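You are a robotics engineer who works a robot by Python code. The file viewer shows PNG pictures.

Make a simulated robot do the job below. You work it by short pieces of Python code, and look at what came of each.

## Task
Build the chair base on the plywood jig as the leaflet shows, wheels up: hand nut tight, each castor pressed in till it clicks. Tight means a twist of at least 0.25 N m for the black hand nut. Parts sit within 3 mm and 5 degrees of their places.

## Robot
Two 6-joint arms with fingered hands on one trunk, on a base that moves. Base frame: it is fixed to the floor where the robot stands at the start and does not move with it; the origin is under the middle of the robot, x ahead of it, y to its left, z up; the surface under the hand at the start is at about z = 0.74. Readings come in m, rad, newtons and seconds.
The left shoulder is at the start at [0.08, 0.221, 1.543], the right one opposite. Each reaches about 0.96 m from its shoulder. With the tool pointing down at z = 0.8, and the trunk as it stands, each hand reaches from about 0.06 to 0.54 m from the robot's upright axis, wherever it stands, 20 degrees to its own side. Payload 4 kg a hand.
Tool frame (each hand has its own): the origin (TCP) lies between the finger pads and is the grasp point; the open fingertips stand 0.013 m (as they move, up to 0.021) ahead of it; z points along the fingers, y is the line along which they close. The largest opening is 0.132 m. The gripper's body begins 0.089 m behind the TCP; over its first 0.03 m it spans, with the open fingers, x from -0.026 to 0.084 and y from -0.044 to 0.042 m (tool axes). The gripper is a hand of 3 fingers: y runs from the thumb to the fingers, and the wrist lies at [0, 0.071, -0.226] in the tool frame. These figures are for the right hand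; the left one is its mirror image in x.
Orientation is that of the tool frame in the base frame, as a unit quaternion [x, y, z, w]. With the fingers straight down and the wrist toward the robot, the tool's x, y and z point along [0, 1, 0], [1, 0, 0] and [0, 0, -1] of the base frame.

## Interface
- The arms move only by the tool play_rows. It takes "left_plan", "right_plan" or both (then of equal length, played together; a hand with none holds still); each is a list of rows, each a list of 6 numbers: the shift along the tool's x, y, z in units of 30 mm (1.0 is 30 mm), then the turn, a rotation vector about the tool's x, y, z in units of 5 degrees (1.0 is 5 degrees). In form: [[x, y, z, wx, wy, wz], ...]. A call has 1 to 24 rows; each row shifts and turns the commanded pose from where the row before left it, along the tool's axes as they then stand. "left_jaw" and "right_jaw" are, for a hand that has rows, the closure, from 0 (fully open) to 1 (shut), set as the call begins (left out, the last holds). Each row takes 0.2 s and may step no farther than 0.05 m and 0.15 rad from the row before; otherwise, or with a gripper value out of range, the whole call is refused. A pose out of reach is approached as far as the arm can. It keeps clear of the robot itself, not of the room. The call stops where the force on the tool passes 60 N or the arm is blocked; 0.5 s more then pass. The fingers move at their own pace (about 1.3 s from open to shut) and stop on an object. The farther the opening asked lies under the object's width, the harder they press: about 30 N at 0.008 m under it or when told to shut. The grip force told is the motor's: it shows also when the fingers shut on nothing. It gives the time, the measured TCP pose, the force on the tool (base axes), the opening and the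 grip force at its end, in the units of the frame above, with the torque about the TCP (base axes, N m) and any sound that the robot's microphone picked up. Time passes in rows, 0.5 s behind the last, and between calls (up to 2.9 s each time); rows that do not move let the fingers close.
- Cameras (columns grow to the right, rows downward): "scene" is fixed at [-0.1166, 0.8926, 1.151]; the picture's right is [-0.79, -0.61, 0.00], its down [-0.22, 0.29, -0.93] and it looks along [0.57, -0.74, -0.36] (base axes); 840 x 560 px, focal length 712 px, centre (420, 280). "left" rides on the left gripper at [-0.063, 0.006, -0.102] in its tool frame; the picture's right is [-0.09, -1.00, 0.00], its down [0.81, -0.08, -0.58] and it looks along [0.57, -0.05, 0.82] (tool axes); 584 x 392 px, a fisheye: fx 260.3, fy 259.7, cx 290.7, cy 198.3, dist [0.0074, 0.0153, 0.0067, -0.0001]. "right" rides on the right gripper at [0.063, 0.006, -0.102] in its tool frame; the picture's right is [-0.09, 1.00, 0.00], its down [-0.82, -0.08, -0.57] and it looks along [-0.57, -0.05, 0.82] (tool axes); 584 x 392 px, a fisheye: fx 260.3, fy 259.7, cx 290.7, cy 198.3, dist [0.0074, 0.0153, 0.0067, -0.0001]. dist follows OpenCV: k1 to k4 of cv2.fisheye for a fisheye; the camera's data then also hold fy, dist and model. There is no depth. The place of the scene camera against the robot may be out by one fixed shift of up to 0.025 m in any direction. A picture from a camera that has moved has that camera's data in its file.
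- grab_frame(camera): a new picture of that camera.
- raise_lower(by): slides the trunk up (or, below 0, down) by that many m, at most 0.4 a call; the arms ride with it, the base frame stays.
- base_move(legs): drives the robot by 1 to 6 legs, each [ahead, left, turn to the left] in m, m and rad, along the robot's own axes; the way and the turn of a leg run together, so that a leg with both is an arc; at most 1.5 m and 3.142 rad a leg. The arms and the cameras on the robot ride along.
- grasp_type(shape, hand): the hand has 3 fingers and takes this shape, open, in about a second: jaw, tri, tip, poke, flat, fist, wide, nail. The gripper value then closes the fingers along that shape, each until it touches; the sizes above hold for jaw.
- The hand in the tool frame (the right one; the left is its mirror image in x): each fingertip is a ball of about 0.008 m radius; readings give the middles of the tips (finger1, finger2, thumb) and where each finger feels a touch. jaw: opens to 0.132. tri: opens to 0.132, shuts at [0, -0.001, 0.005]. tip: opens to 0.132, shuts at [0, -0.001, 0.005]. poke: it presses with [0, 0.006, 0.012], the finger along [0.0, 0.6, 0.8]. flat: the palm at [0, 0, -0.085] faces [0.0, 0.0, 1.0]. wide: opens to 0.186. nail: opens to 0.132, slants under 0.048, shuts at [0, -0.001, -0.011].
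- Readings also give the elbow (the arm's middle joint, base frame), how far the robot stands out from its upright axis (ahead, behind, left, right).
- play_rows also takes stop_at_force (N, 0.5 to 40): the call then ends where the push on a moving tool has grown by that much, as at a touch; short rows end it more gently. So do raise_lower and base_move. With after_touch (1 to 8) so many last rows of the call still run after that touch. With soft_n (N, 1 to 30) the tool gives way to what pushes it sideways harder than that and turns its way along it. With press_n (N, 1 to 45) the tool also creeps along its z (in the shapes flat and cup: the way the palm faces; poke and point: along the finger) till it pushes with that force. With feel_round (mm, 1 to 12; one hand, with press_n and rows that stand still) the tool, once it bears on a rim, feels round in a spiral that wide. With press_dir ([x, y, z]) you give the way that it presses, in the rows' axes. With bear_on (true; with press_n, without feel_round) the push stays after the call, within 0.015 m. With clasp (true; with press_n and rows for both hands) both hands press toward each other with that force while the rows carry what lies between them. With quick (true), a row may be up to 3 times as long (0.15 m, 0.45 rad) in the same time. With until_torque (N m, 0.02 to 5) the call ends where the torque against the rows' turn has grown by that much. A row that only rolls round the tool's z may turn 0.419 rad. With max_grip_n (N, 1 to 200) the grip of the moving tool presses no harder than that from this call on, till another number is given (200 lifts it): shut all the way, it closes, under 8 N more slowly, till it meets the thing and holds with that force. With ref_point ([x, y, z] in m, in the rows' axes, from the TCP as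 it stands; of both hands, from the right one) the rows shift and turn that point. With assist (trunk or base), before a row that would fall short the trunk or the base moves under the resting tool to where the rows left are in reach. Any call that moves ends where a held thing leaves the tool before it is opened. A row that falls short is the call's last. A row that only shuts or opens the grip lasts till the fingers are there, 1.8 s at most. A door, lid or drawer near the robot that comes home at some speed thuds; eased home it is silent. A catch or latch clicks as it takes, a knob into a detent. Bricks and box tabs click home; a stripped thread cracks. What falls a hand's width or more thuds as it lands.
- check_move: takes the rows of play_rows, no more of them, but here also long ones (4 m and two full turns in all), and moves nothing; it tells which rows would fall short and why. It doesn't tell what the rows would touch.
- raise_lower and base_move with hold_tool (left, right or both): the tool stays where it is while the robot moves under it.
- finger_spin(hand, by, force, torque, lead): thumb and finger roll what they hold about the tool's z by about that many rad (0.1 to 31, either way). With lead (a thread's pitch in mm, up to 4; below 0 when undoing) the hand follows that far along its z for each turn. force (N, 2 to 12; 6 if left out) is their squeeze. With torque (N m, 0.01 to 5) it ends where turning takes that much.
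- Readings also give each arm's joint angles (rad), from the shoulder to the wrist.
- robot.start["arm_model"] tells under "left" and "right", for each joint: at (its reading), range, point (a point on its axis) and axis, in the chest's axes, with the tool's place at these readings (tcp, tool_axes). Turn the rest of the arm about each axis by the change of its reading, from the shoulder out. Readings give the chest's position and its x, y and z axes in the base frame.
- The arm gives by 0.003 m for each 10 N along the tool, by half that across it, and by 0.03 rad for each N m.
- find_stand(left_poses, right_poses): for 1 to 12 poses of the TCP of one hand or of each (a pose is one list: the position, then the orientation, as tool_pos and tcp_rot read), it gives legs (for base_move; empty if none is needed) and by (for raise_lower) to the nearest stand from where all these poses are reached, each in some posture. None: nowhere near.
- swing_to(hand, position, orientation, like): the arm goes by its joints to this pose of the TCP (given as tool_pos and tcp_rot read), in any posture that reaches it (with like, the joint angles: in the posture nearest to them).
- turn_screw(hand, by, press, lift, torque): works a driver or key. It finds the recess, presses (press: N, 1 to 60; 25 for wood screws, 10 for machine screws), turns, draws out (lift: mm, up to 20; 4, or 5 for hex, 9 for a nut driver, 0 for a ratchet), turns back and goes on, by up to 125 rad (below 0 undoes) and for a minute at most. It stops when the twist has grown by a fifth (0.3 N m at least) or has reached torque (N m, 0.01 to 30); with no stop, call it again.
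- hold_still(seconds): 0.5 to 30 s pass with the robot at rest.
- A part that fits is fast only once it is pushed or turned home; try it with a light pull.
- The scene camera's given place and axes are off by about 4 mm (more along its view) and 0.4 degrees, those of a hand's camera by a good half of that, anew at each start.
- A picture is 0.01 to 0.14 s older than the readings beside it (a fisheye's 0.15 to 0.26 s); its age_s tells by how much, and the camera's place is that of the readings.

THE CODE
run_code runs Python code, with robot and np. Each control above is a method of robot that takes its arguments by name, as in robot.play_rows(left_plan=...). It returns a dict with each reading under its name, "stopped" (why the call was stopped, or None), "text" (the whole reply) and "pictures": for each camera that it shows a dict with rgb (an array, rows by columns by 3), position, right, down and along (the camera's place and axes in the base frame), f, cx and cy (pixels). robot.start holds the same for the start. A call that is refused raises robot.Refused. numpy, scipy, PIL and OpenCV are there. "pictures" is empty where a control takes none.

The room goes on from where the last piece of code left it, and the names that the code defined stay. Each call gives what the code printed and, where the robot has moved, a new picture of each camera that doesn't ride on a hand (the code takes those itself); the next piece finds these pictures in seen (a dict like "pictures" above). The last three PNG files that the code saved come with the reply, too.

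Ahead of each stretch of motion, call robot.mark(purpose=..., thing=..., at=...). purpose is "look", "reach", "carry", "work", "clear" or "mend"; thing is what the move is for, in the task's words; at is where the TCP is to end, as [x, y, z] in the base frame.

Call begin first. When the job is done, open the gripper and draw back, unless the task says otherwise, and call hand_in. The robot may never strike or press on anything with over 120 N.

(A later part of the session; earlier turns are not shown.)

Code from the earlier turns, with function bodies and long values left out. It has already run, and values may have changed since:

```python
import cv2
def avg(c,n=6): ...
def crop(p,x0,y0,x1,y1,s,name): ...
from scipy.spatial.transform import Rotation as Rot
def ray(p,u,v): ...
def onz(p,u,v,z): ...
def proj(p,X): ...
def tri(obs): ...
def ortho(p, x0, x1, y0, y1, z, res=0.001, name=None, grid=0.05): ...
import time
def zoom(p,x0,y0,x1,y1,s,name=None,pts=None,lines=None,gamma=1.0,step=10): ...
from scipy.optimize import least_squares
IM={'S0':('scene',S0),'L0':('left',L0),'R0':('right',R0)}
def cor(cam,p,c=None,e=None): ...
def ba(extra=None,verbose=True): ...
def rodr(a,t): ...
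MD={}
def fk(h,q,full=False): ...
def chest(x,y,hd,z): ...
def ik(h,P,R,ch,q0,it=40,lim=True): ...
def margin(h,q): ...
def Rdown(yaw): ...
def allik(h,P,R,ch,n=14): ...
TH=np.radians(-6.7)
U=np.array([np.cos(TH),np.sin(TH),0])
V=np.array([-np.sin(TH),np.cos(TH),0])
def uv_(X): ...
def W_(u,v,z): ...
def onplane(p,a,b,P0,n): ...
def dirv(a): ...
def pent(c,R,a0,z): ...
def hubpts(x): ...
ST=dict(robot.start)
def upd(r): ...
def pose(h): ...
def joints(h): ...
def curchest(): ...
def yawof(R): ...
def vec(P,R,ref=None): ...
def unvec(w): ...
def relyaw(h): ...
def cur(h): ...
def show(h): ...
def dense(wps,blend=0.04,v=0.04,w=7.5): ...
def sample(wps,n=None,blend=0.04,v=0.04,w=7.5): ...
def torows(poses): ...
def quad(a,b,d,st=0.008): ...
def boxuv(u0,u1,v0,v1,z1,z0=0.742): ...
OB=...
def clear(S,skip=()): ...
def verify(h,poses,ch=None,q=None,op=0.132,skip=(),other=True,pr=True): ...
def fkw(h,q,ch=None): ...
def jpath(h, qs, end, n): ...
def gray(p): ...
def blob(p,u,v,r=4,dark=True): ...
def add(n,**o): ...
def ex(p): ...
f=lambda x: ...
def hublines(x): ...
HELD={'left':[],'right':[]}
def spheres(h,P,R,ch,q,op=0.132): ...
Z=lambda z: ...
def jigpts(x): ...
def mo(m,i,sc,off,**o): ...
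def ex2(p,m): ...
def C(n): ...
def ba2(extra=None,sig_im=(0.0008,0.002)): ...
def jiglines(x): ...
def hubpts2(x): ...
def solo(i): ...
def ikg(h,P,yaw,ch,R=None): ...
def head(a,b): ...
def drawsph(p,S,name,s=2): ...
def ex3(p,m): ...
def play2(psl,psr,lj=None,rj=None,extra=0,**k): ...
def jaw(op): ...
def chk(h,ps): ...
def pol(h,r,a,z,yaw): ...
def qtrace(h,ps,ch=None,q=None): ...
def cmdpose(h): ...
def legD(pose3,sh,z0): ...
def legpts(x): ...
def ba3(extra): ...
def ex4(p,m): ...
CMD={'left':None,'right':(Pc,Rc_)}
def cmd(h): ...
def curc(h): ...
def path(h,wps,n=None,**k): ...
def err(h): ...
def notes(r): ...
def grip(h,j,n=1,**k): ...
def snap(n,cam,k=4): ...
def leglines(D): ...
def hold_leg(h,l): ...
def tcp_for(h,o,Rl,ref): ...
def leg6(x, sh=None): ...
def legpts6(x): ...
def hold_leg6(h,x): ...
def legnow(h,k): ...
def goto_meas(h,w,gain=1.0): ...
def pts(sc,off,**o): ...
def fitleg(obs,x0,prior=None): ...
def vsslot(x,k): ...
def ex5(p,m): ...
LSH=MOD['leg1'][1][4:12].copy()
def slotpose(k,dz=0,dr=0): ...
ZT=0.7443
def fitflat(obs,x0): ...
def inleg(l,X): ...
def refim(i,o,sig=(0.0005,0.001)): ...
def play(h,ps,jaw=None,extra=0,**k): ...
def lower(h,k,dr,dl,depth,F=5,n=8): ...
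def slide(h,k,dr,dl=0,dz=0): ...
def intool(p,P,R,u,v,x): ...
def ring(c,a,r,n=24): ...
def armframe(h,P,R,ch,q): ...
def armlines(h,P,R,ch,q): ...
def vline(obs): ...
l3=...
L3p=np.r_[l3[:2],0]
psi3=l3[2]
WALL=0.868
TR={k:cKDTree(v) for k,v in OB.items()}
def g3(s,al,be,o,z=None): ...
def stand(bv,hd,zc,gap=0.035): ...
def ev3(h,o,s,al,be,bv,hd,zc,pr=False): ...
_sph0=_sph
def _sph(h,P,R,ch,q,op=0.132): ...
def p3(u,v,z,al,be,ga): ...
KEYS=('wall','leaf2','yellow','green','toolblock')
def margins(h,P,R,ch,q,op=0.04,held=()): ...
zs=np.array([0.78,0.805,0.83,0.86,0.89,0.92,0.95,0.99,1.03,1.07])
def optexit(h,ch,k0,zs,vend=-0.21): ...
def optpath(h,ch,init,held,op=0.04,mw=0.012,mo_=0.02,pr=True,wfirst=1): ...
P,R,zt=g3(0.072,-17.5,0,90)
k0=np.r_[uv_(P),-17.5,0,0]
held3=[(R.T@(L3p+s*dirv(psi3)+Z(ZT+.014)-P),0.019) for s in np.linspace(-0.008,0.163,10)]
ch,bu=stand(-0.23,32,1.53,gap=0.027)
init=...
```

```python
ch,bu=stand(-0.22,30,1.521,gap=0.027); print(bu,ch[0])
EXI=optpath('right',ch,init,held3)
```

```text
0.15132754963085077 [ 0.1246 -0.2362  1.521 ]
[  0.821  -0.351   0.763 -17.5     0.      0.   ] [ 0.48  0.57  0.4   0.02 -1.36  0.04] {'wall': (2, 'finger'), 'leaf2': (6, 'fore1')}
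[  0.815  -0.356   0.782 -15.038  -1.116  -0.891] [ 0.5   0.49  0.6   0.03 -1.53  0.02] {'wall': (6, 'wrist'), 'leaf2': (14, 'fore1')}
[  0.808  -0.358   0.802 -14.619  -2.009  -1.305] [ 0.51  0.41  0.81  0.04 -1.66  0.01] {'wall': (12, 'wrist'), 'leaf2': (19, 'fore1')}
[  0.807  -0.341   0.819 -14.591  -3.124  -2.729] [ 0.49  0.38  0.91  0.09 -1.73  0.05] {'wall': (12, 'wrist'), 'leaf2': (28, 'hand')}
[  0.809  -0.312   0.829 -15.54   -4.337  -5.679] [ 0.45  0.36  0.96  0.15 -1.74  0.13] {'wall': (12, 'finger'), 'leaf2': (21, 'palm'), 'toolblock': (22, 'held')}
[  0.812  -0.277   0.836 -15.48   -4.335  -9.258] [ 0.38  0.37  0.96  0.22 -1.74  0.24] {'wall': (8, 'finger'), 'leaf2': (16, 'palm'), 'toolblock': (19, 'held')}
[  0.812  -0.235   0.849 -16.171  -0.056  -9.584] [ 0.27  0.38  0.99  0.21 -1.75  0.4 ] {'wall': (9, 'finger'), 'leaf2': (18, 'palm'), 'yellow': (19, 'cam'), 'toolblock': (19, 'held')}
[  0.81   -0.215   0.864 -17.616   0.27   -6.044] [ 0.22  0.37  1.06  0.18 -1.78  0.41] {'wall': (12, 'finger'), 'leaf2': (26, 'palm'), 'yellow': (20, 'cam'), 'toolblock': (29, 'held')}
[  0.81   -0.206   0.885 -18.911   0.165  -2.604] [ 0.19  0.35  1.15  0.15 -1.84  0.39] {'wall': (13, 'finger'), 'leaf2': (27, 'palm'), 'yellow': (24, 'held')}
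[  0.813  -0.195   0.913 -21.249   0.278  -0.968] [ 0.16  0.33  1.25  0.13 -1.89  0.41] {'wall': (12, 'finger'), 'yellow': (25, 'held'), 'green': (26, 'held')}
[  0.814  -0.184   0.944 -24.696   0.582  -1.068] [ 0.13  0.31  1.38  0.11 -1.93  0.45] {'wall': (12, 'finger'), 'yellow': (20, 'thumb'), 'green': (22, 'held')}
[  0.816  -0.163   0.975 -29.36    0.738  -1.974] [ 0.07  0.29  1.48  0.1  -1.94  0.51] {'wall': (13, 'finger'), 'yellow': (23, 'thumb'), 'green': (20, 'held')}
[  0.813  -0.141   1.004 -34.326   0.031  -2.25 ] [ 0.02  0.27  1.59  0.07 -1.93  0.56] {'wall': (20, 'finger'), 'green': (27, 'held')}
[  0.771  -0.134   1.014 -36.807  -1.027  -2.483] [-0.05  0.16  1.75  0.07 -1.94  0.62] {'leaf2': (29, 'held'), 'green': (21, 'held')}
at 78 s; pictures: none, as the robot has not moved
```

```python
fe=[uv_(onz(C(i),*a,ZT)) for i,a in[('R19',(545,33)),('R19',(521,106)),('R1',(537,40)),('R1',(531,140)),('R0',(15,72)),('R0',(58,185)),('R9',(31,39)),('R9',(85,1))]]; print(np.array(fe)[:,:2])
def arcleg(x,y,hd):
    x0,y0,h0=ST['robot x, y, heading']; th=hd-h0; D=Rot.from_euler('z',-h0-th/2).apply([x-x0,y-y0,0])*(1 if abs(th)<1e-4 else (th/2)/np.sin(th/2)); return [round(D[0],4),round(D[1],4),round(th,4)]
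b=W_(0.1455,-0.22,0); lg=arcleg(b[0],b[1],np.radians(30)+TH); print(b,lg)
if min(f[0] for f in fe)>0.178:
    robot.mark(purpose='reach',thing='leg',at=p3(*k0)[0].tolist())
    r=upd(robot.raise_lower(by=0.244)); notes(r); print(r['chest position'])
    r=upd(robot.base_move(legs=[lg])); notes(r); CMD.update(left=None,right=None); print(r['robot x, y, heading'],r['chest position'],uv_(r['chest position'])); show('right'); show('left')
    p=snap('R20','right'); zoom(p,0,0,584,392,2.5,'a.png',step=20)
```

```text
[[ 0.1807  0.1274]
 [ 0.1806  0.2195]
 [ 0.1809  0.0097]
 [ 0.1834  0.2058]
 [ 0.1846  0.0269]
 [ 0.1902 -0.1897]
 [ 0.174  -0.6664]
 [ 0.176  -0.5848]]
[ 0.1188 -0.2355  0.    ] [np.float64(-0.051), np.float64(-0.3367), np.float64(0.4047)]
at 78 s; pictures: none, as the robot has not moved
```

```python
from PIL import Image
r=robot.grab_frame(camera='scene')
Image.fromarray(r['pictures']['scene']['rgb']).save('/tmp/sc_now.png')
print(r['text'][:1500])
```

```text
taken
at 78 s; pictures: sc_now.png
```

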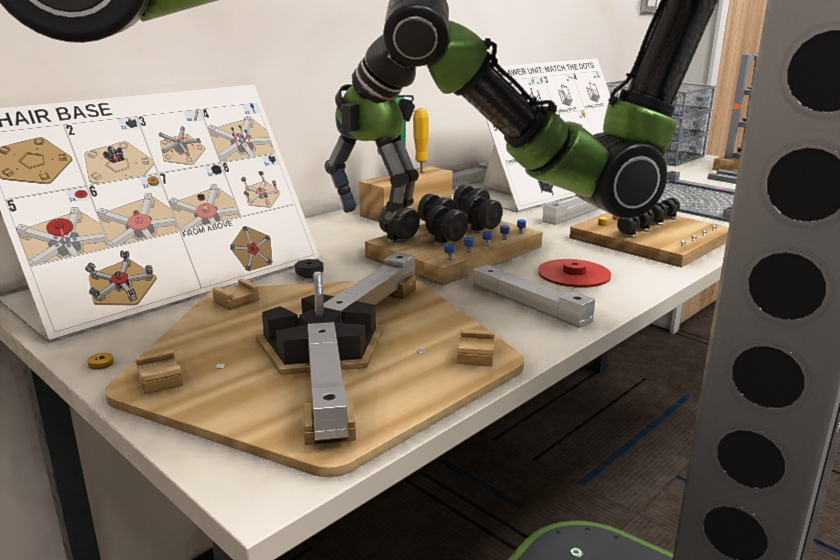

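```python
for i in IM:
    p=C(i)
    if IM[i][0]!='scene':
        uv=proj(p,np.array([[0.7842,-0.3735,0.769]]))[0]
        print(i,p['position'].round(3),p['along'].round(2),uv.round(0))
zoom(C('R0'),0,0,584,392,2,'/tmp/a.png')
zoom(C('R9'),0,0,584,392,2,'/tmp/b.png')
```

```text
L0 [0.45  0.531 1.055] [-0.06  0.57 -0.82] [ 101. -504.]
R0 [ 0.621 -0.065  1.054] [-0.06 -0.58 -0.82] [407. 241.]
R1 [ 0.582 -0.142  1.113] [ 0.26  0.52 -0.82] [ 84. -12.]
R2 [ 0.683 -0.042  1.113] [ 0.26  0.52 -0.82] [ 103. -113.]
R3 [ 0.682 -0.043  1.014] [ 0.26  0.52 -0.82] [  45. -150.]
R4 [ 0.698 -0.047  0.911] [ 0.26  0.52 -0.82] [ -47. -229.]
R5 [ 0.7   -0.046  0.879] [ 0.26  0.52 -0.81] [ -92. -269.]
R6 [0.403 0.299 0.919] [ 0.14  0.55 -0.82] [-174. -295.]
R7 [0.406 0.297 0.891] [ 0.12  0.57 -0.81] [-218. -325.]
R8 [0.392 0.242 0.998] [ 0.17  0.56 -0.81] [-125. -188.]
R9 [ 0.218 -0.452  0.952] [ 0.54 -0.18 -0.82] [411. 351.]
R10 [ 0.215 -0.452  0.864] [ 0.55 -0.19 -0.82] [423. 387.]
R11 [0.391 0.395 0.921] [-0.38  0.43 -0.82] [ 523. -627.]
R12 [0.389 0.393 0.889] [-0.38  0.44 -0.81] [ 543. -689.]
R13 [0.419 0.346 0.975] [-0.34  0.47 -0.81] [ 429. -576.]
R14 [ 0.303 -0.774  1.138] [ 0.56 -0.14 -0.82] [494. 235.]
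R15 [ 0.302 -0.775  0.969] [ 0.56 -0.14 -0.82] [531. 288.]
R16 [ 0.297 -0.787  0.864] [ 0.56 -0.13 -0.82] [555. 332.]
R17 [0.471 0.167 0.924] [-0.06  0.57 -0.82] [ -28. -472.]
R18 [0.475 0.162 0.889] [-0.08  0.59 -0.81] [ -85. -540.]
R19 [0.478 0.157 0.986] [ 0.01  0.58 -0.82] [ -18. -350.]
at 78 s; pictures: a.png, b.png
```

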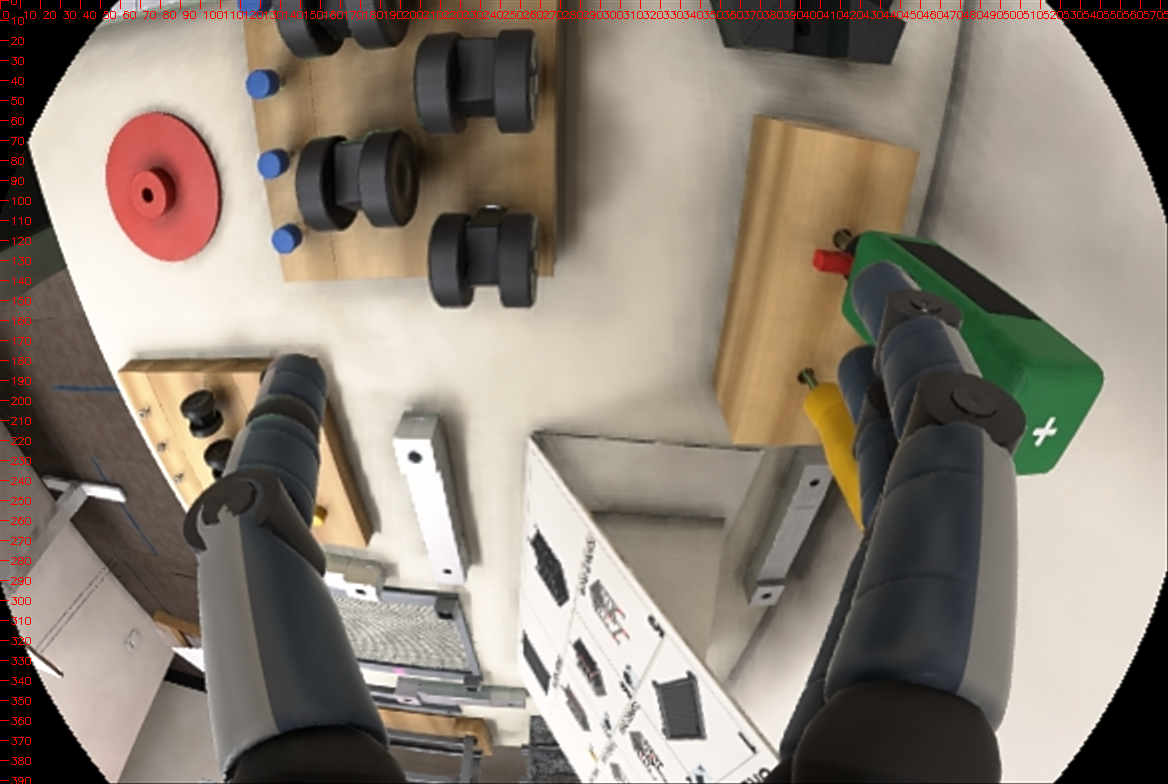

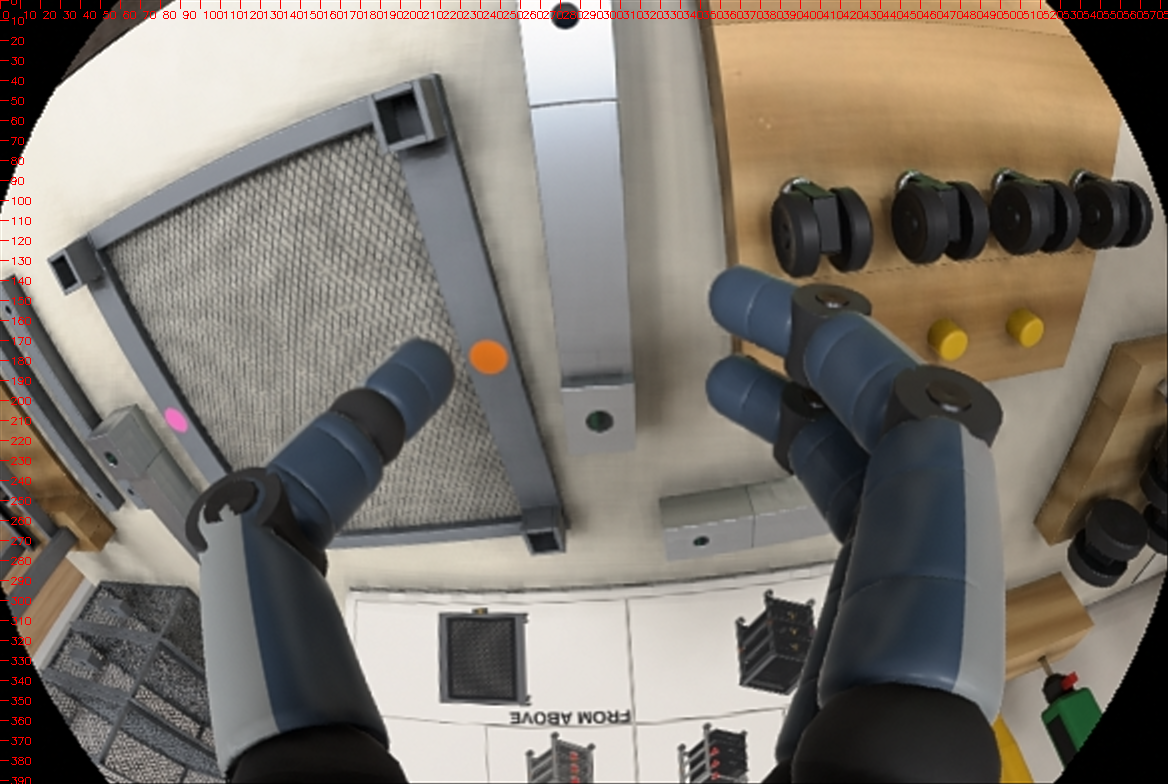

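```python
Pg3,Rg3=p3(*k0)
robot.mark(purpose='reach',thing='leg',at=[float(x) for x in Pg3.round(3)])
r=upd(robot.raise_lower(by=0.243)); print(r['stopped'],r['chest position'])
lg=[float(x) for x in lg]
r=upd(robot.base_move(legs=[lg])); print(r['text'][:1500])
CMD.update(left=None,right=None)
show('left'); show('right')
print(uv_(np.r_[ST['robot x, y, heading'][:2],0]),np.degrees(ST['robot x, y, heading'][2]-TH))
```

```text
None [0.1037, 0.1032, 1.5175]
clock: 84.6
left_tool_pos: [0.2607, 0.7968, 1.4122]
left_tcp_rot: [0.463, 0.762, 0.438, -0.115]
left_force: [-0.5, 0.4, 0.8]
left_torque: [-0.01, -0.02, -0.02]
left_gripper_width: 0.1317
left_grip_force: 0.0
left_shape: jaw
left_fingertips: [[-0.0125, 0.0734, 0.0051], [0.0121, 0.074, 0.0049], [-0.0003, -0.0748, 0.0041]]
left_joint angles: [0.918, 1.168, 0.0, 1.075, -0.475, -1.782, -0.82]
left_elbow: [0.1923, 0.3451, 1.4054]
right_tool_pos: [0.4191, 0.0243, 1.1282]
right_tcp_rot: [0.858, -0.513, -0.001, 0.0]
right_force: [0.6, 0.7, -0.2]
right_torque: [0.01, -0.04, 0.0]
right_gripper_width: 0.0509
right_grip_force: 0.2
right_shape: jaw
right_fingertips: [[0.0122, 0.0331, 0.006], [-0.0122, 0.032, 0.0049], [0.0001, -0.0338, 0.0036]]
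right_joint angles: [-0.972, 0.22, 0.0, 2.066, -0.531, -1.763, -2.505]
right_elbow: [0.2998, -0.291, 1.1608]
trunk travel left (down, up): [-0.77, 0.07]
robot x, y, heading: [0.1156, -0.2375, 0.403]
stands out: [0.617, 0.29, 0.92, 0.316]
chest position: [0.1185, -0.2297, 1.5173]
chest axes: [[0.9193, 0.3937, -0.0023], [-0.3937, 0.9192, -0.0031], [0.0009, 0.0038, 1.0]]
left P [0.2607 0.7968 1.4122] yaw 27.43 tilt [ 51.61 -15.36] F [-0.5, 0.4, 0.8] T [-0.01, -0.02, -0.02] w 0.1317 g 0.0 q [ 0.92  1.17  1.08 -0.48 -1.78 -0.82]
right P [0.4191 0.0243 1.1282] yaw 208.25 tilt [0.06 0.1 ] F [0.6, 0.7, -0.2] T [0.01, -0.04, 0.0] w 0.0509 g 0.2 q [-0.97  0.22  2.07 -0.53 -1.76 -2.5 ]
[ 0.1425 -0.2224  0.    ] 29.79019914377218
at 85 s; pictures: scene
```

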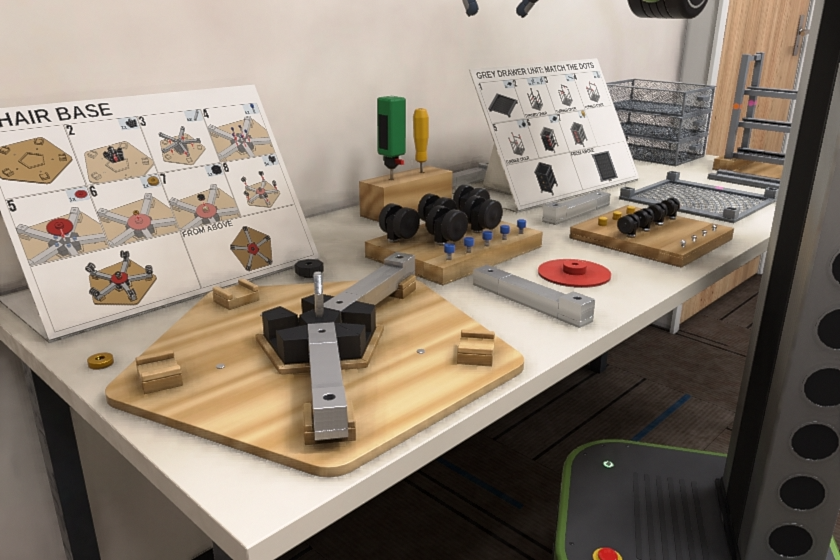

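```python
ch=curchest()
q0,e,rel=ikg('right',Pg3,psi3+90,ch,Rg3); print(q0.round(2),e,rel)
q=q0; QE=[]
for k in EXI:
    q,e,m=margins('right',*p3(*k),ch,q,op=0.04,held=held3); QE.append(q)
    print(np.round(k,3),np.round(q,2),'%.4f'%e,{a:(round(b[0]*1000),b[1]) for a,b in m.items() if b[0]<0.03})
print(WALL, KEYS)
print(HELD, MD['right']['rng'])
```

```text
[ 0.48  0.63  0.29  0.02 -1.31  0.03] 1.0071136596701238e-05 -1.90708680814231
[  0.821  -0.351   0.763 -17.5     0.      0.   ] [ 0.48  0.63  0.29  0.02 -1.31  0.03] 0.0000 {'wall': (2, 'finger'), 'leaf2': (9, 'fore1')}
[  0.815  -0.356   0.782 -15.038  -1.116  -0.891] [ 0.5   0.52  0.56  0.03 -1.52  0.01] 0.0000 {'wall': (6, 'finger'), 'leaf2': (15, 'fore1')}
[  0.808  -0.358   0.802 -14.619  -2.009  -1.305] [ 0.51  0.43  0.78  0.05 -1.66  0.  ] 0.0000 {'wall': (11, 'wrist'), 'leaf2': (20, 'fore1')}
[  0.807  -0.341   0.819 -14.591  -3.124  -2.729] [ 0.49  0.4   0.89  0.09 -1.73  0.04] 0.0000 {'wall': (12, 'wrist'), 'leaf2': (28, 'hand')}
[  0.809  -0.312   0.829 -15.54   -4.337  -5.679] [ 0.45  0.38  0.94  0.15 -1.74  0.12] 0.0000 {'wall': (12, 'finger'), 'leaf2': (21, 'palm'), 'toolblock': (22, 'held')}
[  0.812  -0.277   0.836 -15.48   -4.335  -9.258] [ 0.39  0.39  0.94  0.22 -1.74  0.23] 0.0000 {'wall': (8, 'finger'), 'leaf2': (16, 'palm'), 'toolblock': (19, 'held')}
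[  0.812  -0.235   0.849 -16.171  -0.056  -9.584] [ 0.28  0.4   0.98  0.21 -1.75  0.39] 0.0000 {'wall': (9, 'finger'), 'leaf2': (18, 'palm'), 'yellow': (19, 'cam'), 'toolblock': (19, 'held')}
[  0.81   -0.215   0.864 -17.616   0.27   -6.044] [ 0.23  0.39  1.05  0.18 -1.78  0.4 ] 0.0000 {'wall': (12, 'finger'), 'leaf2': (26, 'palm'), 'yellow': (20, 'cam'), 'toolblock': (29, 'held')}
[  0.81   -0.206   0.885 -18.911   0.165  -2.604] [ 0.2   0.37  1.14  0.15 -1.85  0.38] 0.0000 {'wall': (13, 'finger'), 'leaf2': (27, 'palm'), 'yellow': (24, 'held')}
[  0.813  -0.195   0.913 -21.249   0.278  -0.968] [ 0.17  0.35  1.24  0.13 -1.9   0.39] 0.0000 {'wall': (12, 'finger'), 'yellow': (25, 'held'), 'green': (26, 'held')}
[  0.814  -0.184   0.944 -24.696   0.582  -1.068] [ 0.14  0.32  1.37  0.11 -1.94  0.43] 0.0000 {'wall': (12, 'finger'), 'yellow': (20, 'thumb'), 'green': (22, 'held')}
[  0.816  -0.163   0.975 -29.36    0.738  -1.974] [ 0.09  0.31  1.47  0.1  -1.94  0.5 ] 0.0000 {'wall': (13, 'finger'), 'yellow': (23, 'thumb'), 'green': (20, 'held')}
[  0.813  -0.141   1.004 -34.326   0.031  -2.25 ] [ 0.03  0.28  1.58  0.07 -1.94  0.55] 0.0000 {'wall': (20, 'finger'), 'green': (27, 'held')}
[  0.771  -0.134   1.014 -36.807  -1.027  -2.483] [-0.03  0.17  1.75  0.07 -1.95  0.6 ] 0.0000 {'leaf2': (29, 'held'), 'green': (21, 'held')}
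0.868 ('wall', 'leaf2', 'yellow', 'green', 'toolblock')
{'left': [], 'right': []} [[-1.8675  1.8675]
 [-1.1519  2.1642]
 [ 0.0349  2.5656]
 [-2.8623  2.8623]
 [-2.0071  2.0071]
 [-3.002   3.002 ]]
at 85 s; pictures: none, as the robot has not moved
```

```python
for k in ['leaf2','yellow','green','toolblock','castors']:
    X=np.array(OB[k]); UV=np.c_[X@U,X@V,X[:,2]]; print(k,UV.min(0).round(3),UV.max(0).round(3))
X=np.array(OB['leaf2']); UV=np.c_[X@U,X@V,X[:,2]]; top=UV[UV[:,2]>UV[:,2].max()-0.004]; print(top[[0,-1]],top.min(0),top.max(0))
snap('S11','scene'); snap('R20','right')
allp=np.concatenate([np.array(OB[k])[::7] for k in ['leaf2','yellow','green','toolblock']])
def dots(p,X,box,s,f):
    im=zoom(p,*box,s)
    for u,v in proj(p,X): cv2.circle(im,(int((u-box[0])*s),int((v-box[1])*s)),1,(0,255,0),-1)
    Image.fromarray(im).save(f)
dots(C('S11'),allp,(330,40,680,240),3,'/tmp/a.png')
zoom(C('R20'),0,0,584,392,2,'/tmp/b.png')
```

```text
leaf2 [ 0.546 -0.671  0.745] [ 0.77  -0.246  1.01 ]
yellow [ 0.747 -0.157  0.83 ] [ 0.771 -0.133  0.938]
green [ 0.736 -0.085  0.742] [ 0.782 -0.039  0.972]
toolblock [ 0.722 -0.2    0.742] [ 0.796 -0.007  0.815]
castors [ 0.47  -0.13   0.742] [0.61  0.14  0.848]
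[[ 0.739  -0.2613  1.007 ]
 [ 0.696  -0.6705  1.0105]] [ 0.694  -0.6705  1.007 ] [ 0.741  -0.2613  1.0105]
at 85 s; pictures: a.png, b.png
```

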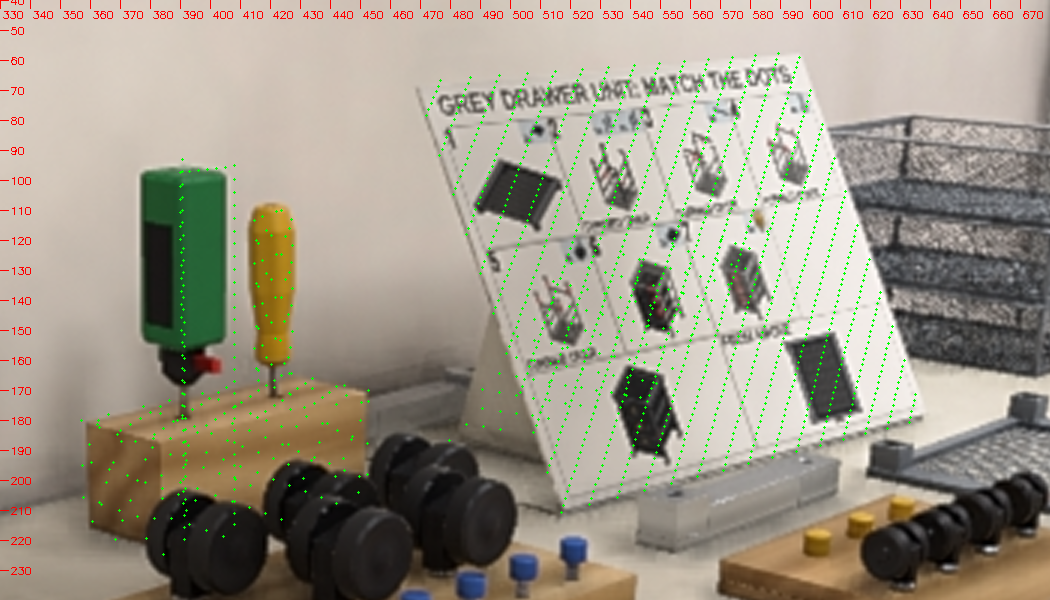

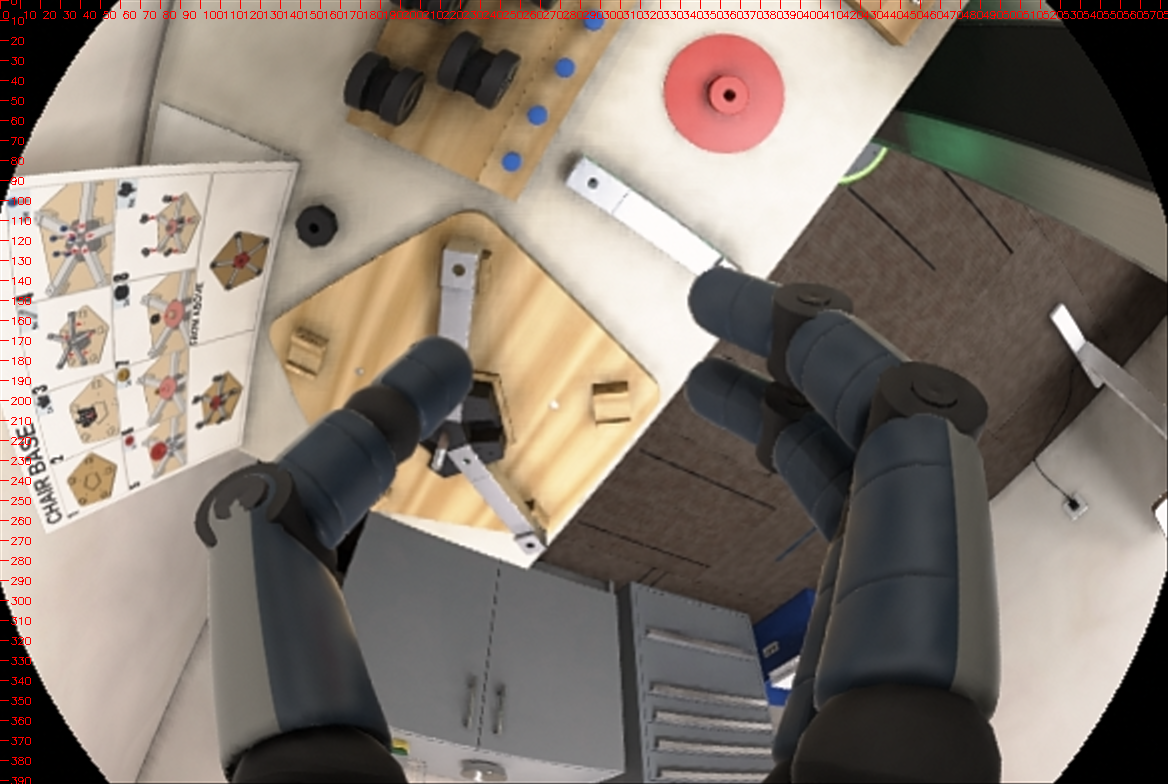

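```python
def dchk(h,ps,ch=None,q=None,op=0.04,held=(),sub=3,pr=True):
    ch=curchest() if ch is None else ch; q=joints(h) if q is None else q; best={}
    for i in range(len(ps)-1):
        (P0,R0_),(P1,R1_)=ps[i],ps[i+1]; rv=Rot.from_matrix(R0_.T@R1_).as_rotvec()
        for t in np.linspace(0,1,sub+1)[1:]:
            q,e,m=margins(h,P0+(P1-P0)*t,R0_@Rot.from_rotvec(rv*t).as_matrix(),ch,q,op=op,held=held)
            for k,v in m.items():
                if k not in best or v[0]<best[k][0]: best[k]=(round(v[0],4),v[1],i+1)
    if pr: print(best)
    return best
def steps(ps):
    r=np.array(torows(ps)); print('max step %.3f m %.3f rad'%(np.linalg.norm(r[:,:3],axis=1).max()*.03,np.radians(np.linalg.norm(r[:,3:],axis=1).max()*5)))
ch=curchest()
KN=[(0.66,-0.175,1.00,-28,0,8),(0.76,-0.195,0.972,-27,0,0),(0.805,-0.20,0.925,-22,0,-1),tuple(EXI[8])]
qs=[];q=QE[-1]
for k in KN:
    q,e,m=margins('right',*p3(*k),ch,q); qs.append(q); print(k,q.round(2),{a:(round(b[0]*1000),b[1]) for a,b in m.items() if b[0]<0.04})
ps=jpath('right',qs,p3(*KN[-1]),34); steps(ps)
verify('right',ps,op=0.045); dchk('right',ps)
for P,R in ps: print(uv_(P).round(3),vec(P,R)[3:].round(0))
```

```text
(0.66, -0.175, 1.0, -28, 0, 8) [-0.09 -0.03  1.97  0.05 -2.17  0.52] {}
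(0.76, -0.195, 0.972, -27, 0, 0) [ 0.11  0.16  1.67  0.1  -2.04  0.45] {'yellow': (36, 'thumb')}
(0.805, -0.2, 0.925, -22, 0, -1) [ 0.17  0.31  1.33  0.13 -1.94  0.39] {'wall': (20, 'finger'), 'leaf2': (30, 'palm'), 'yellow': (33, 'thumb')}
(np.float64(0.8101136893322922), np.float64(-0.20590033645094158), np.float64(0.885487871479068), np.float64(-18.911043358147186), np.float64(0.1652592506305339), np.float64(-2.604287407890389)) [ 0.2   0.37  1.14  0.15 -1.85  0.38] {'wall': (13, 'finger'), 'leaf2': (27, 'palm'), 'yellow': (37, 'cam'), 'green': (36, 'cam')}
max step 0.044 m 0.194 rad
right 34 rows; ikerr 0.1470 margin (0.0, 2, 15) dq 0.18 clear (0.011, 'wall', 'finger', 33) other arm 0.174 qend [ 0.2   0.37  1.14  0.15 -1.85  0.38]
{'wall': (np.float64(0.0129), 'finger', 34), 'leaf2': (np.float64(0.0269), 'palm', 34), 'yellow': (np.float64(0.0318), 'thumb', 30), 'green': (np.float64(0.0364), 'cam', 34), 'toolblock': (np.float64(0.0484), 'thumb', 34)}
[0.413 0.073 1.128] [-152.    0.    0.]
[0.407 0.067 1.124] [-156.    2.    3.]
[0.395 0.056 1.118] [-164.    6.    6.]
[0.385 0.044 1.114] [-173.   11.   10.]
[0.377 0.033 1.111] [177.  15.  12.]
[0.372 0.022 1.11 ] [167.  20.  13.]
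[0.37  0.011 1.11 ] [157.  25.  13.]
[ 0.372 -0.     1.11 ] [146.  29.  11.]
[ 0.376 -0.012  1.111] [136.  32.   8.]
[ 0.382 -0.025  1.111] [125.  35.   5.]
[ 0.391 -0.038  1.111] [115.  36.   1.]
[ 0.4   -0.052  1.111] [105.  36.  -4.]
[ 0.411 -0.066  1.109] [95. 36. -9.]
[ 0.422 -0.081  1.108] [ 86.  34. -13.]
[ 0.433 -0.095  1.105] [ 77.  31. -17.]
[ 0.445 -0.109  1.102] [ 69.  28. -21.]
[ 0.456 -0.122  1.097] [ 61.  25. -24.]
[ 0.468 -0.134  1.092] [ 53.  21. -26.]
[ 0.48  -0.144  1.086] [ 46.  17. -28.]
[ 0.493 -0.153  1.078] [ 39.  13. -29.]
[ 0.507 -0.16   1.07 ] [ 32.   9. -30.]
[ 0.523 -0.164  1.06 ] [ 26.   6. -30.]
[ 0.542 -0.167  1.049] [ 21.   3. -30.]
[ 0.564 -0.169  1.038] [ 16.   1. -30.]
[ 0.59  -0.17   1.025] [ 11.  -1. -29.]
[ 0.621 -0.171  1.013] [  6.  -3. -28.]
[ 0.658 -0.174  1.   ] [  2.  -3. -28.]
[ 0.7   -0.181  0.989] [ -2.  -3. -27.]
[ 0.74  -0.19   0.978] [ -5.  -3. -27.]
[ 0.772 -0.197  0.967] [ -7.  -3. -26.]
[ 0.791 -0.2    0.952] [ -8.  -3. -25.]
[ 0.802 -0.2    0.934] [ -8.  -3. -23.]
[ 0.808 -0.201  0.912] [ -8.  -2. -21.]
[ 0.81  -0.204  0.894] [ -9.  -2. -19.]
[ 0.81  -0.206  0.885] [ -9.  -2. -19.]
at 85 s; pictures: none, as the robot has not moved
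```

```python
from scipy.interpolate import PchipInterpolator
from scipy.ndimage import gaussian_filter1d
def jpath2(h,qs,end,vmax=0.042,wmax=0.14,n=None,smooth=0.03,start=None,ch=None):
    # joint-space path (shape preserving), sampled evenly in tool motion
    q0=joints(h) if start is None else start[0]; Q=np.array([q0]+list(qs)); s=np.r_[0,np.cumsum(np.linalg.norm(np.diff(Q,axis=0)*[1.5,1.5,1,0.6,0.6,0.5],axis=1))]; s/=s[-1]
    t=np.linspace(0,1,241); Qd=PchipInterpolator(s,Q)(t)
    if smooth:
        pad=np.r_[2*Qd[0]-Qd[:0:-1],Qd,2*Qd[-1]-Qd[-2::-1]]; Qd=gaussian_filter1d(pad,smooth*240,axis=0)[240:481]
    c,Rc=curchest() if ch is None else ch
    def F(q):
        p,T=fk(h,q)[:2]; return c+Rc@p,Rc@T
    D=[F(q) for q in Qd]; cost=[max(np.linalg.norm(a[0]-b[0])/vmax,Rot.from_matrix(a[1].T@b[1]).magnitude()/wmax) for a,b in zip(D[:-1],D[1:])]; cs=np.r_[0,np.cumsum(cost)]
    if n is None: n=int(np.ceil(cs[-1]+1.6))
    sp=np.ones(n); sp[0]=.45; sp[1]=.85; sp[-1]=.35; sp[-2]=.75; tt=np.r_[0,np.cumsum(sp)]/sp.sum(); u=np.interp(tt*cs[-1],cs,t)
    Qs=np.array([np.interp(u,t,Qd[:,j]) for j in range(6)]).T; ps=[F(q) for q in Qs]
    P0,R0=(pose(h) if CMD[h] is None else CMD[h]) if start is None else start[1]; P1,R1_=end
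    d0,r0=P0-ps[0][0],Rot.from_matrix(R0@ps[0][1].T).as_rotvec(); d1,r1=P1-ps[-1][0],Rot.from_matrix(R1_@ps[-1][1].T).as_rotvec()
    return [(P+d0*(1-a)+d1*a,Rot.from_rotvec(r0*(1-a)+r1*a).as_matrix()@R) for (P,R),a in zip(ps,tt)]
KN=[(0.68,-0.185,1.00,-40,0,8),(0.77,-0.198,0.965,-32,0,0),(0.805,-0.20,0.925,-23,0,-1),tuple(EXI[8])]
qs=[];q=QE[-1]
for k in KN:
    q,e,m=margins('right',*p3(*k),ch,q); qs.append(q); print(np.round(k,3),q.round(2),{a:(round(b[0]*1000),b[1]) for a,b in m.items() if b[0]<0.04})
cmd('right'); print((CMD['right'][0]-pose('right')[0])*1000)
ps=jpath2('right',qs,p3(*KN[-1])); steps(ps)
verify('right',ps,op=0.045); dchk('right',ps,op=0.045)
for P,R in ps: print(uv_(P).round(3),vec(P,R)[3:].round(0))
chk('right',ps)
```

```text
[  0.68   -0.185   1.    -40.      0.      8.   ] [-0.11 -0.11  2.02 -0.08 -1.95  0.5 ] {}
[  0.77   -0.198   0.965 -32.      0.      0.   ] [ 0.1   0.12  1.68  0.06 -1.93  0.43] {'yellow': (33, 'thumb')}
[  0.805  -0.2     0.925 -23.      0.     -1.   ] [ 0.17  0.3   1.35  0.12 -1.92  0.39] {'wall': (20, 'finger'), 'leaf2': (29, 'palm'), 'yellow': (33, 'thumb')}
[  0.81   -0.206   0.885 -18.911   0.165  -2.604] [ 0.2   0.37  1.14  0.15 -1.85  0.38] {'wall': (13, 'finger'), 'leaf2': (27, 'palm'), 'yellow': (37, 'cam'), 'green': (36, 'cam')}
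[ 0.0672 -0.3309 -0.3537]
max step 0.041 m 0.136 rad
right 33 rows; ikerr 0.0000 margin (0.05, 4, 27) dq 0.25 clear (0.011, 'wall', 'finger', 33) other arm 0.175 qend [ 0.2   0.37  1.14  0.15 -1.85  0.38]
{'wall': (np.float64(0.0106), 'finger', 33), 'leaf2': (np.float64(0.0263), 'palm', 33), 'yellow': (np.float64(0.031), 'thumb', 31), 'green': (np.float64(0.0364), 'cam', 33), 'toolblock': (np.float64(0.0475), 'thumb', 33)}
[0.414 0.073 1.128] [-152.    0.   -0.]
[0.414 0.072 1.123] [-155.    1.    1.]
[0.414 0.07  1.115] [-160.    4.    4.]
[0.416 0.068 1.106] [-167.    7.    6.]
[0.419 0.067 1.098] [-174.   10.    7.]
[0.423 0.066 1.09 ] [179.  13.   8.]
[0.428 0.066 1.084] [171.  17.   9.]
[0.435 0.065 1.078] [164.  20.   8.]
[0.443 0.064 1.073] [157.  24.   7.]
[0.452 0.062 1.068] [149.  27.   6.]
[0.462 0.06  1.064] [142.  29.   3.]
[0.474 0.057 1.06 ] [134.  32.   1.]
[0.486 0.053 1.056] [126.  34.  -3.]
[0.5   0.047 1.053] [118.  35.  -6.]
[0.514 0.041 1.049] [110.  36. -10.]
[0.528 0.033 1.046] [102.  36. -14.]
[0.543 0.023 1.043] [ 94.  36. -18.]
[0.558 0.013 1.04 ] [ 86.  34. -23.]
[0.572 0.001 1.037] [ 78.  33. -27.]
[ 0.586 -0.013  1.035] [ 70.  30. -31.]
[ 0.6   -0.028  1.032] [ 62.  27. -34.]
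[ 0.613 -0.045  1.029] [ 54.  23. -37.]
[ 0.626 -0.062  1.025] [ 45.  19. -40.]
[ 0.637 -0.081  1.022] [ 37.  15. -42.]
[ 0.648 -0.102  1.019] [ 29.  10. -43.]
[ 0.657 -0.123  1.015] [ 21.   5. -43.]
[ 0.667 -0.146  1.01 ] [ 13.   1. -43.]
[ 0.676 -0.172  1.003] [  5.  -3. -41.]
[ 0.702 -0.193  0.989] [ -2.  -5. -37.]
[ 0.74  -0.197  0.976] [ -5.  -4. -34.]
[ 0.777 -0.198  0.959] [ -7.  -4. -31.]
[ 0.803 -0.199  0.929] [ -8.  -3. -24.]
[ 0.809 -0.204  0.9  ] [ -9.  -2. -20.]
[ 0.81  -0.206  0.885] [ -9.  -2. -19.]
every row is in reach
at 85 s; pictures: scene
```

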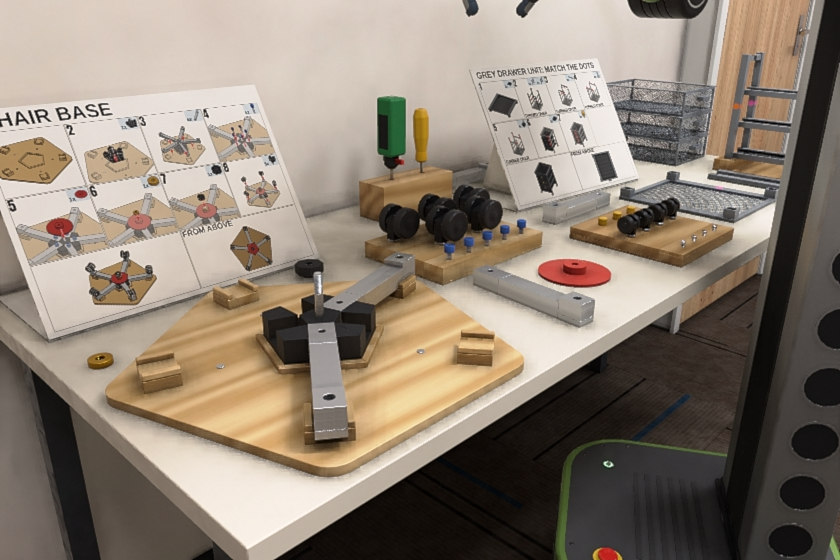

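```python
kA=(0.705,-0.193,0.988,-38,0,4)
qA,e,m=margins('right',*p3(*kA),ch,qs[0]); print(qA.round(2))
ps=jpath2('right',[qA],p3(*kA),n=23,smooth=0); steps(ps)
q_,em,mm,wo=verify('right',ps,op=0.05); b=dchk('right',ps,op=0.05)
assert em<1e-3 and wo[0]>0.02
robot.mark(purpose='reach',thing='leg',at=[float(x) for x in Pg3.round(3)])
r=play('right',ps,jaw=jaw(0.04),extra=1,quick=True)
snap('R21','right'); snap('S12','scene')
allp=np.concatenate([np.array(OB[k])[::5] for k in ['leaf2','yellow','green','toolblock']])
zoom(C('R21'),0,0,584,392,2,'/tmp/a.png',lines=leglines(l3))
dots(C('R21'),allp,(0,0,584,392),2,'/tmp/b.png')
```

```text
[-0.02 -0.06  1.94 -0.02 -1.93  0.48]
max step 0.030 m 0.173 rad
right 23 rows; ikerr 0.0000 margin (0.07, 4, 23) dq 0.15 clear (0.05, 'green', 'ftip', 20) other arm 0.175 qend [-0.02 -0.06  1.94 -0.02 -1.93  0.48]
{'wall': (np.float64(0.1236), 'ftip', 21), 'leaf2': (np.float64(0.0499), 'ftip', 23), 'yellow': (np.float64(0.062), 'upper', 23), 'green': (np.float64(0.0495), 'ftip', 20), 'toolblock': (np.float64(0.062), 'upper', 23)}
right P [ 0.6775 -0.2748  0.9899] yaw -2.66 tilt [ -4.42 -37.63] F [0.6, 1.0, -0.4] T [-0.03, 0.01, 0.01] w 0.0388 g 0.0 q [-0.03 -0.07  1.96 -0.02 -1.94  0.49]
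  meas-cmd mm [-0.2 -0.9  1.9] deg [-0.    0.01  0.11]
  joint err mrad [ 2.7  0.7  5.3  0.9 -7.7 -2.5] last moves [ 90. -28. -10.  49. -16. 285.]
Traceback (most recent call last):
  File "code76", line 10, in <module>
    zoom(C('R21'),0,0,584,392,2,'/tmp/a.png',lines=leglines(l3))
                                                   ~~~~~~~~^^^^
  File "code36", line 30, in leglines
    def leglines(D): return [[D[k] for k in('itp','slp','slm','itm','itp')],[D[k] for k in('stp','otp','otm','stm','stp')],[D['sep'],D['sem']],[D[k] for k in('ibp','obp','obm','ibm','ibp')]]
                              ~^^^
IndexError: only integers, slices (`:`), ellipsis (`...`), numpy.newaxis (`None`) and integer or boolean arrays are valid indices
at 90 s; pictures: scene
```

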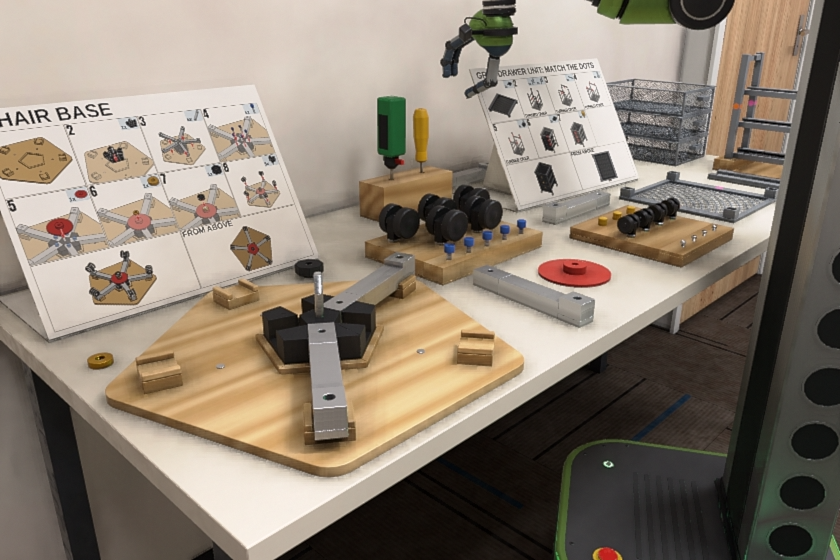

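```python
print(LSH)
zoom(C('R21'),0,0,584,392,2,'/tmp/a.png',lines=leglines(legD(l3[:3],LSH,ZT)))
dots(C('R21'),allp,(0,0,584,392),2,'/tmp/b.png')
```

```text
[0.0148 0.0245 0.0324 0.0205 0.0303 0.1395 0.1572 0.1751]
at 90 s; pictures: a.png, b.png
```

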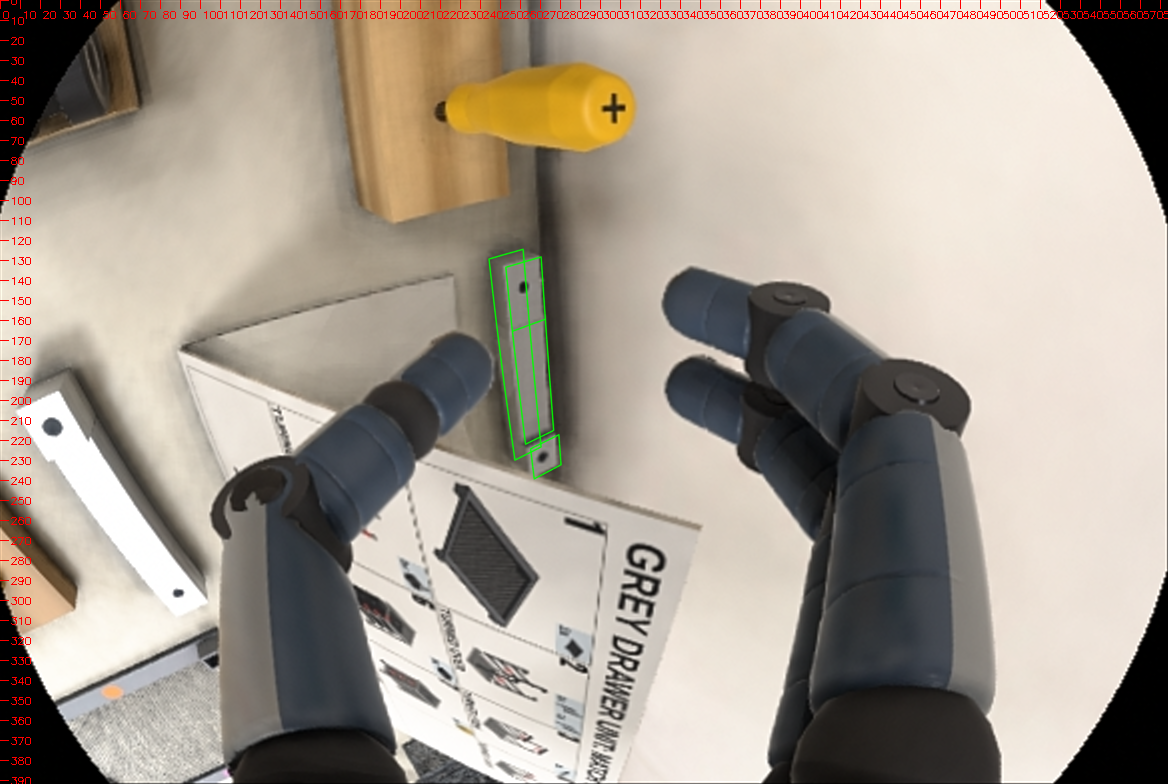

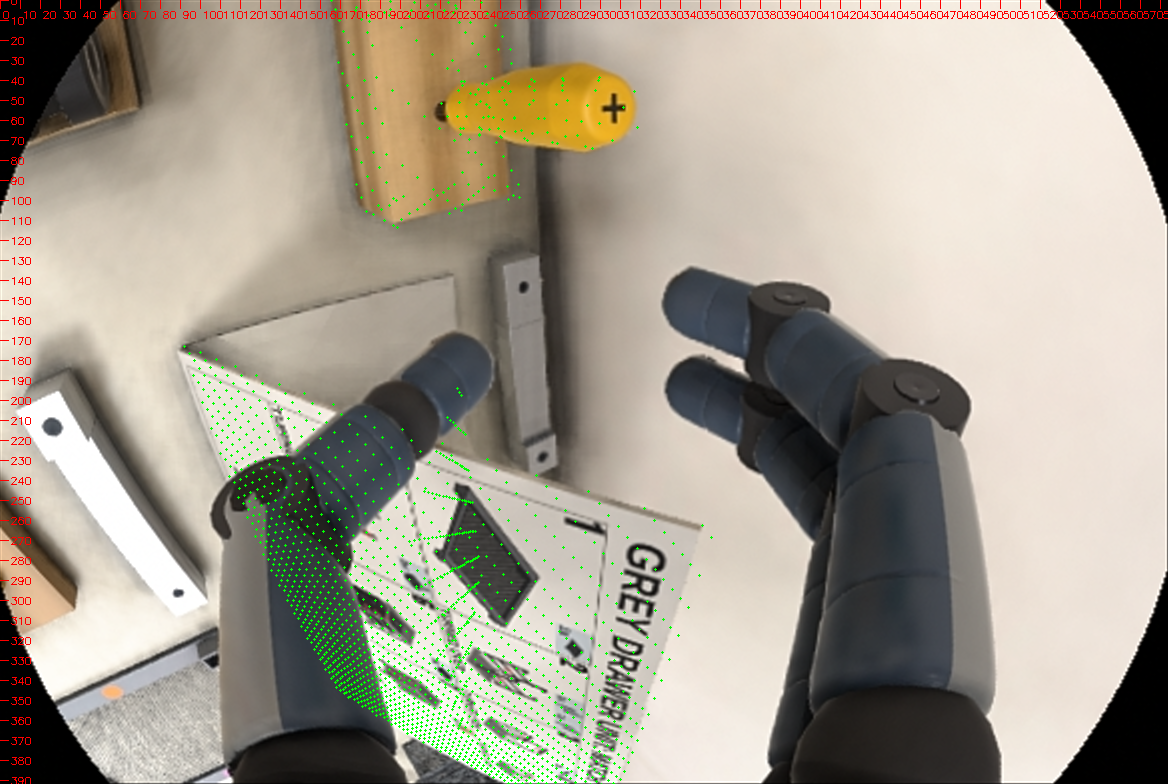

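```python
p=C('R21')
zoom(p,200,100,320,250,7,'/tmp/a.png',gamma=0.7)
L=[[W_(u,-0.1,z),W_(u,-0.6,z)] for u,z in[(0.855,ZT),(0.868,ZT)]]
zoom(p,200,0,320,250,4,'/tmp/b.png',gamma=0.7,lines=L)
for n,uv in dict(footcorner=(226.5,137.5),foot2=(91,174),foot3=(228,165)).items(): print(n,uv_(onz(p,uv,ZT+0.002)).round(4))
```

```text
Traceback (most recent call last):
  File "code78", line 5, in <module>
    for n,uv in dict(footcorner=(226.5,137.5),foot2=(91,174),foot3=(228,165)).items(): print(n,uv_(onz(p,uv,ZT+0.002)).round(4))
                                                                                                   ~~~^^^^^^^^^^^^^^^
TypeError: onz() missing 1 required positional argument: 'z'
at 90 s; pictures: a.png, b.png
```

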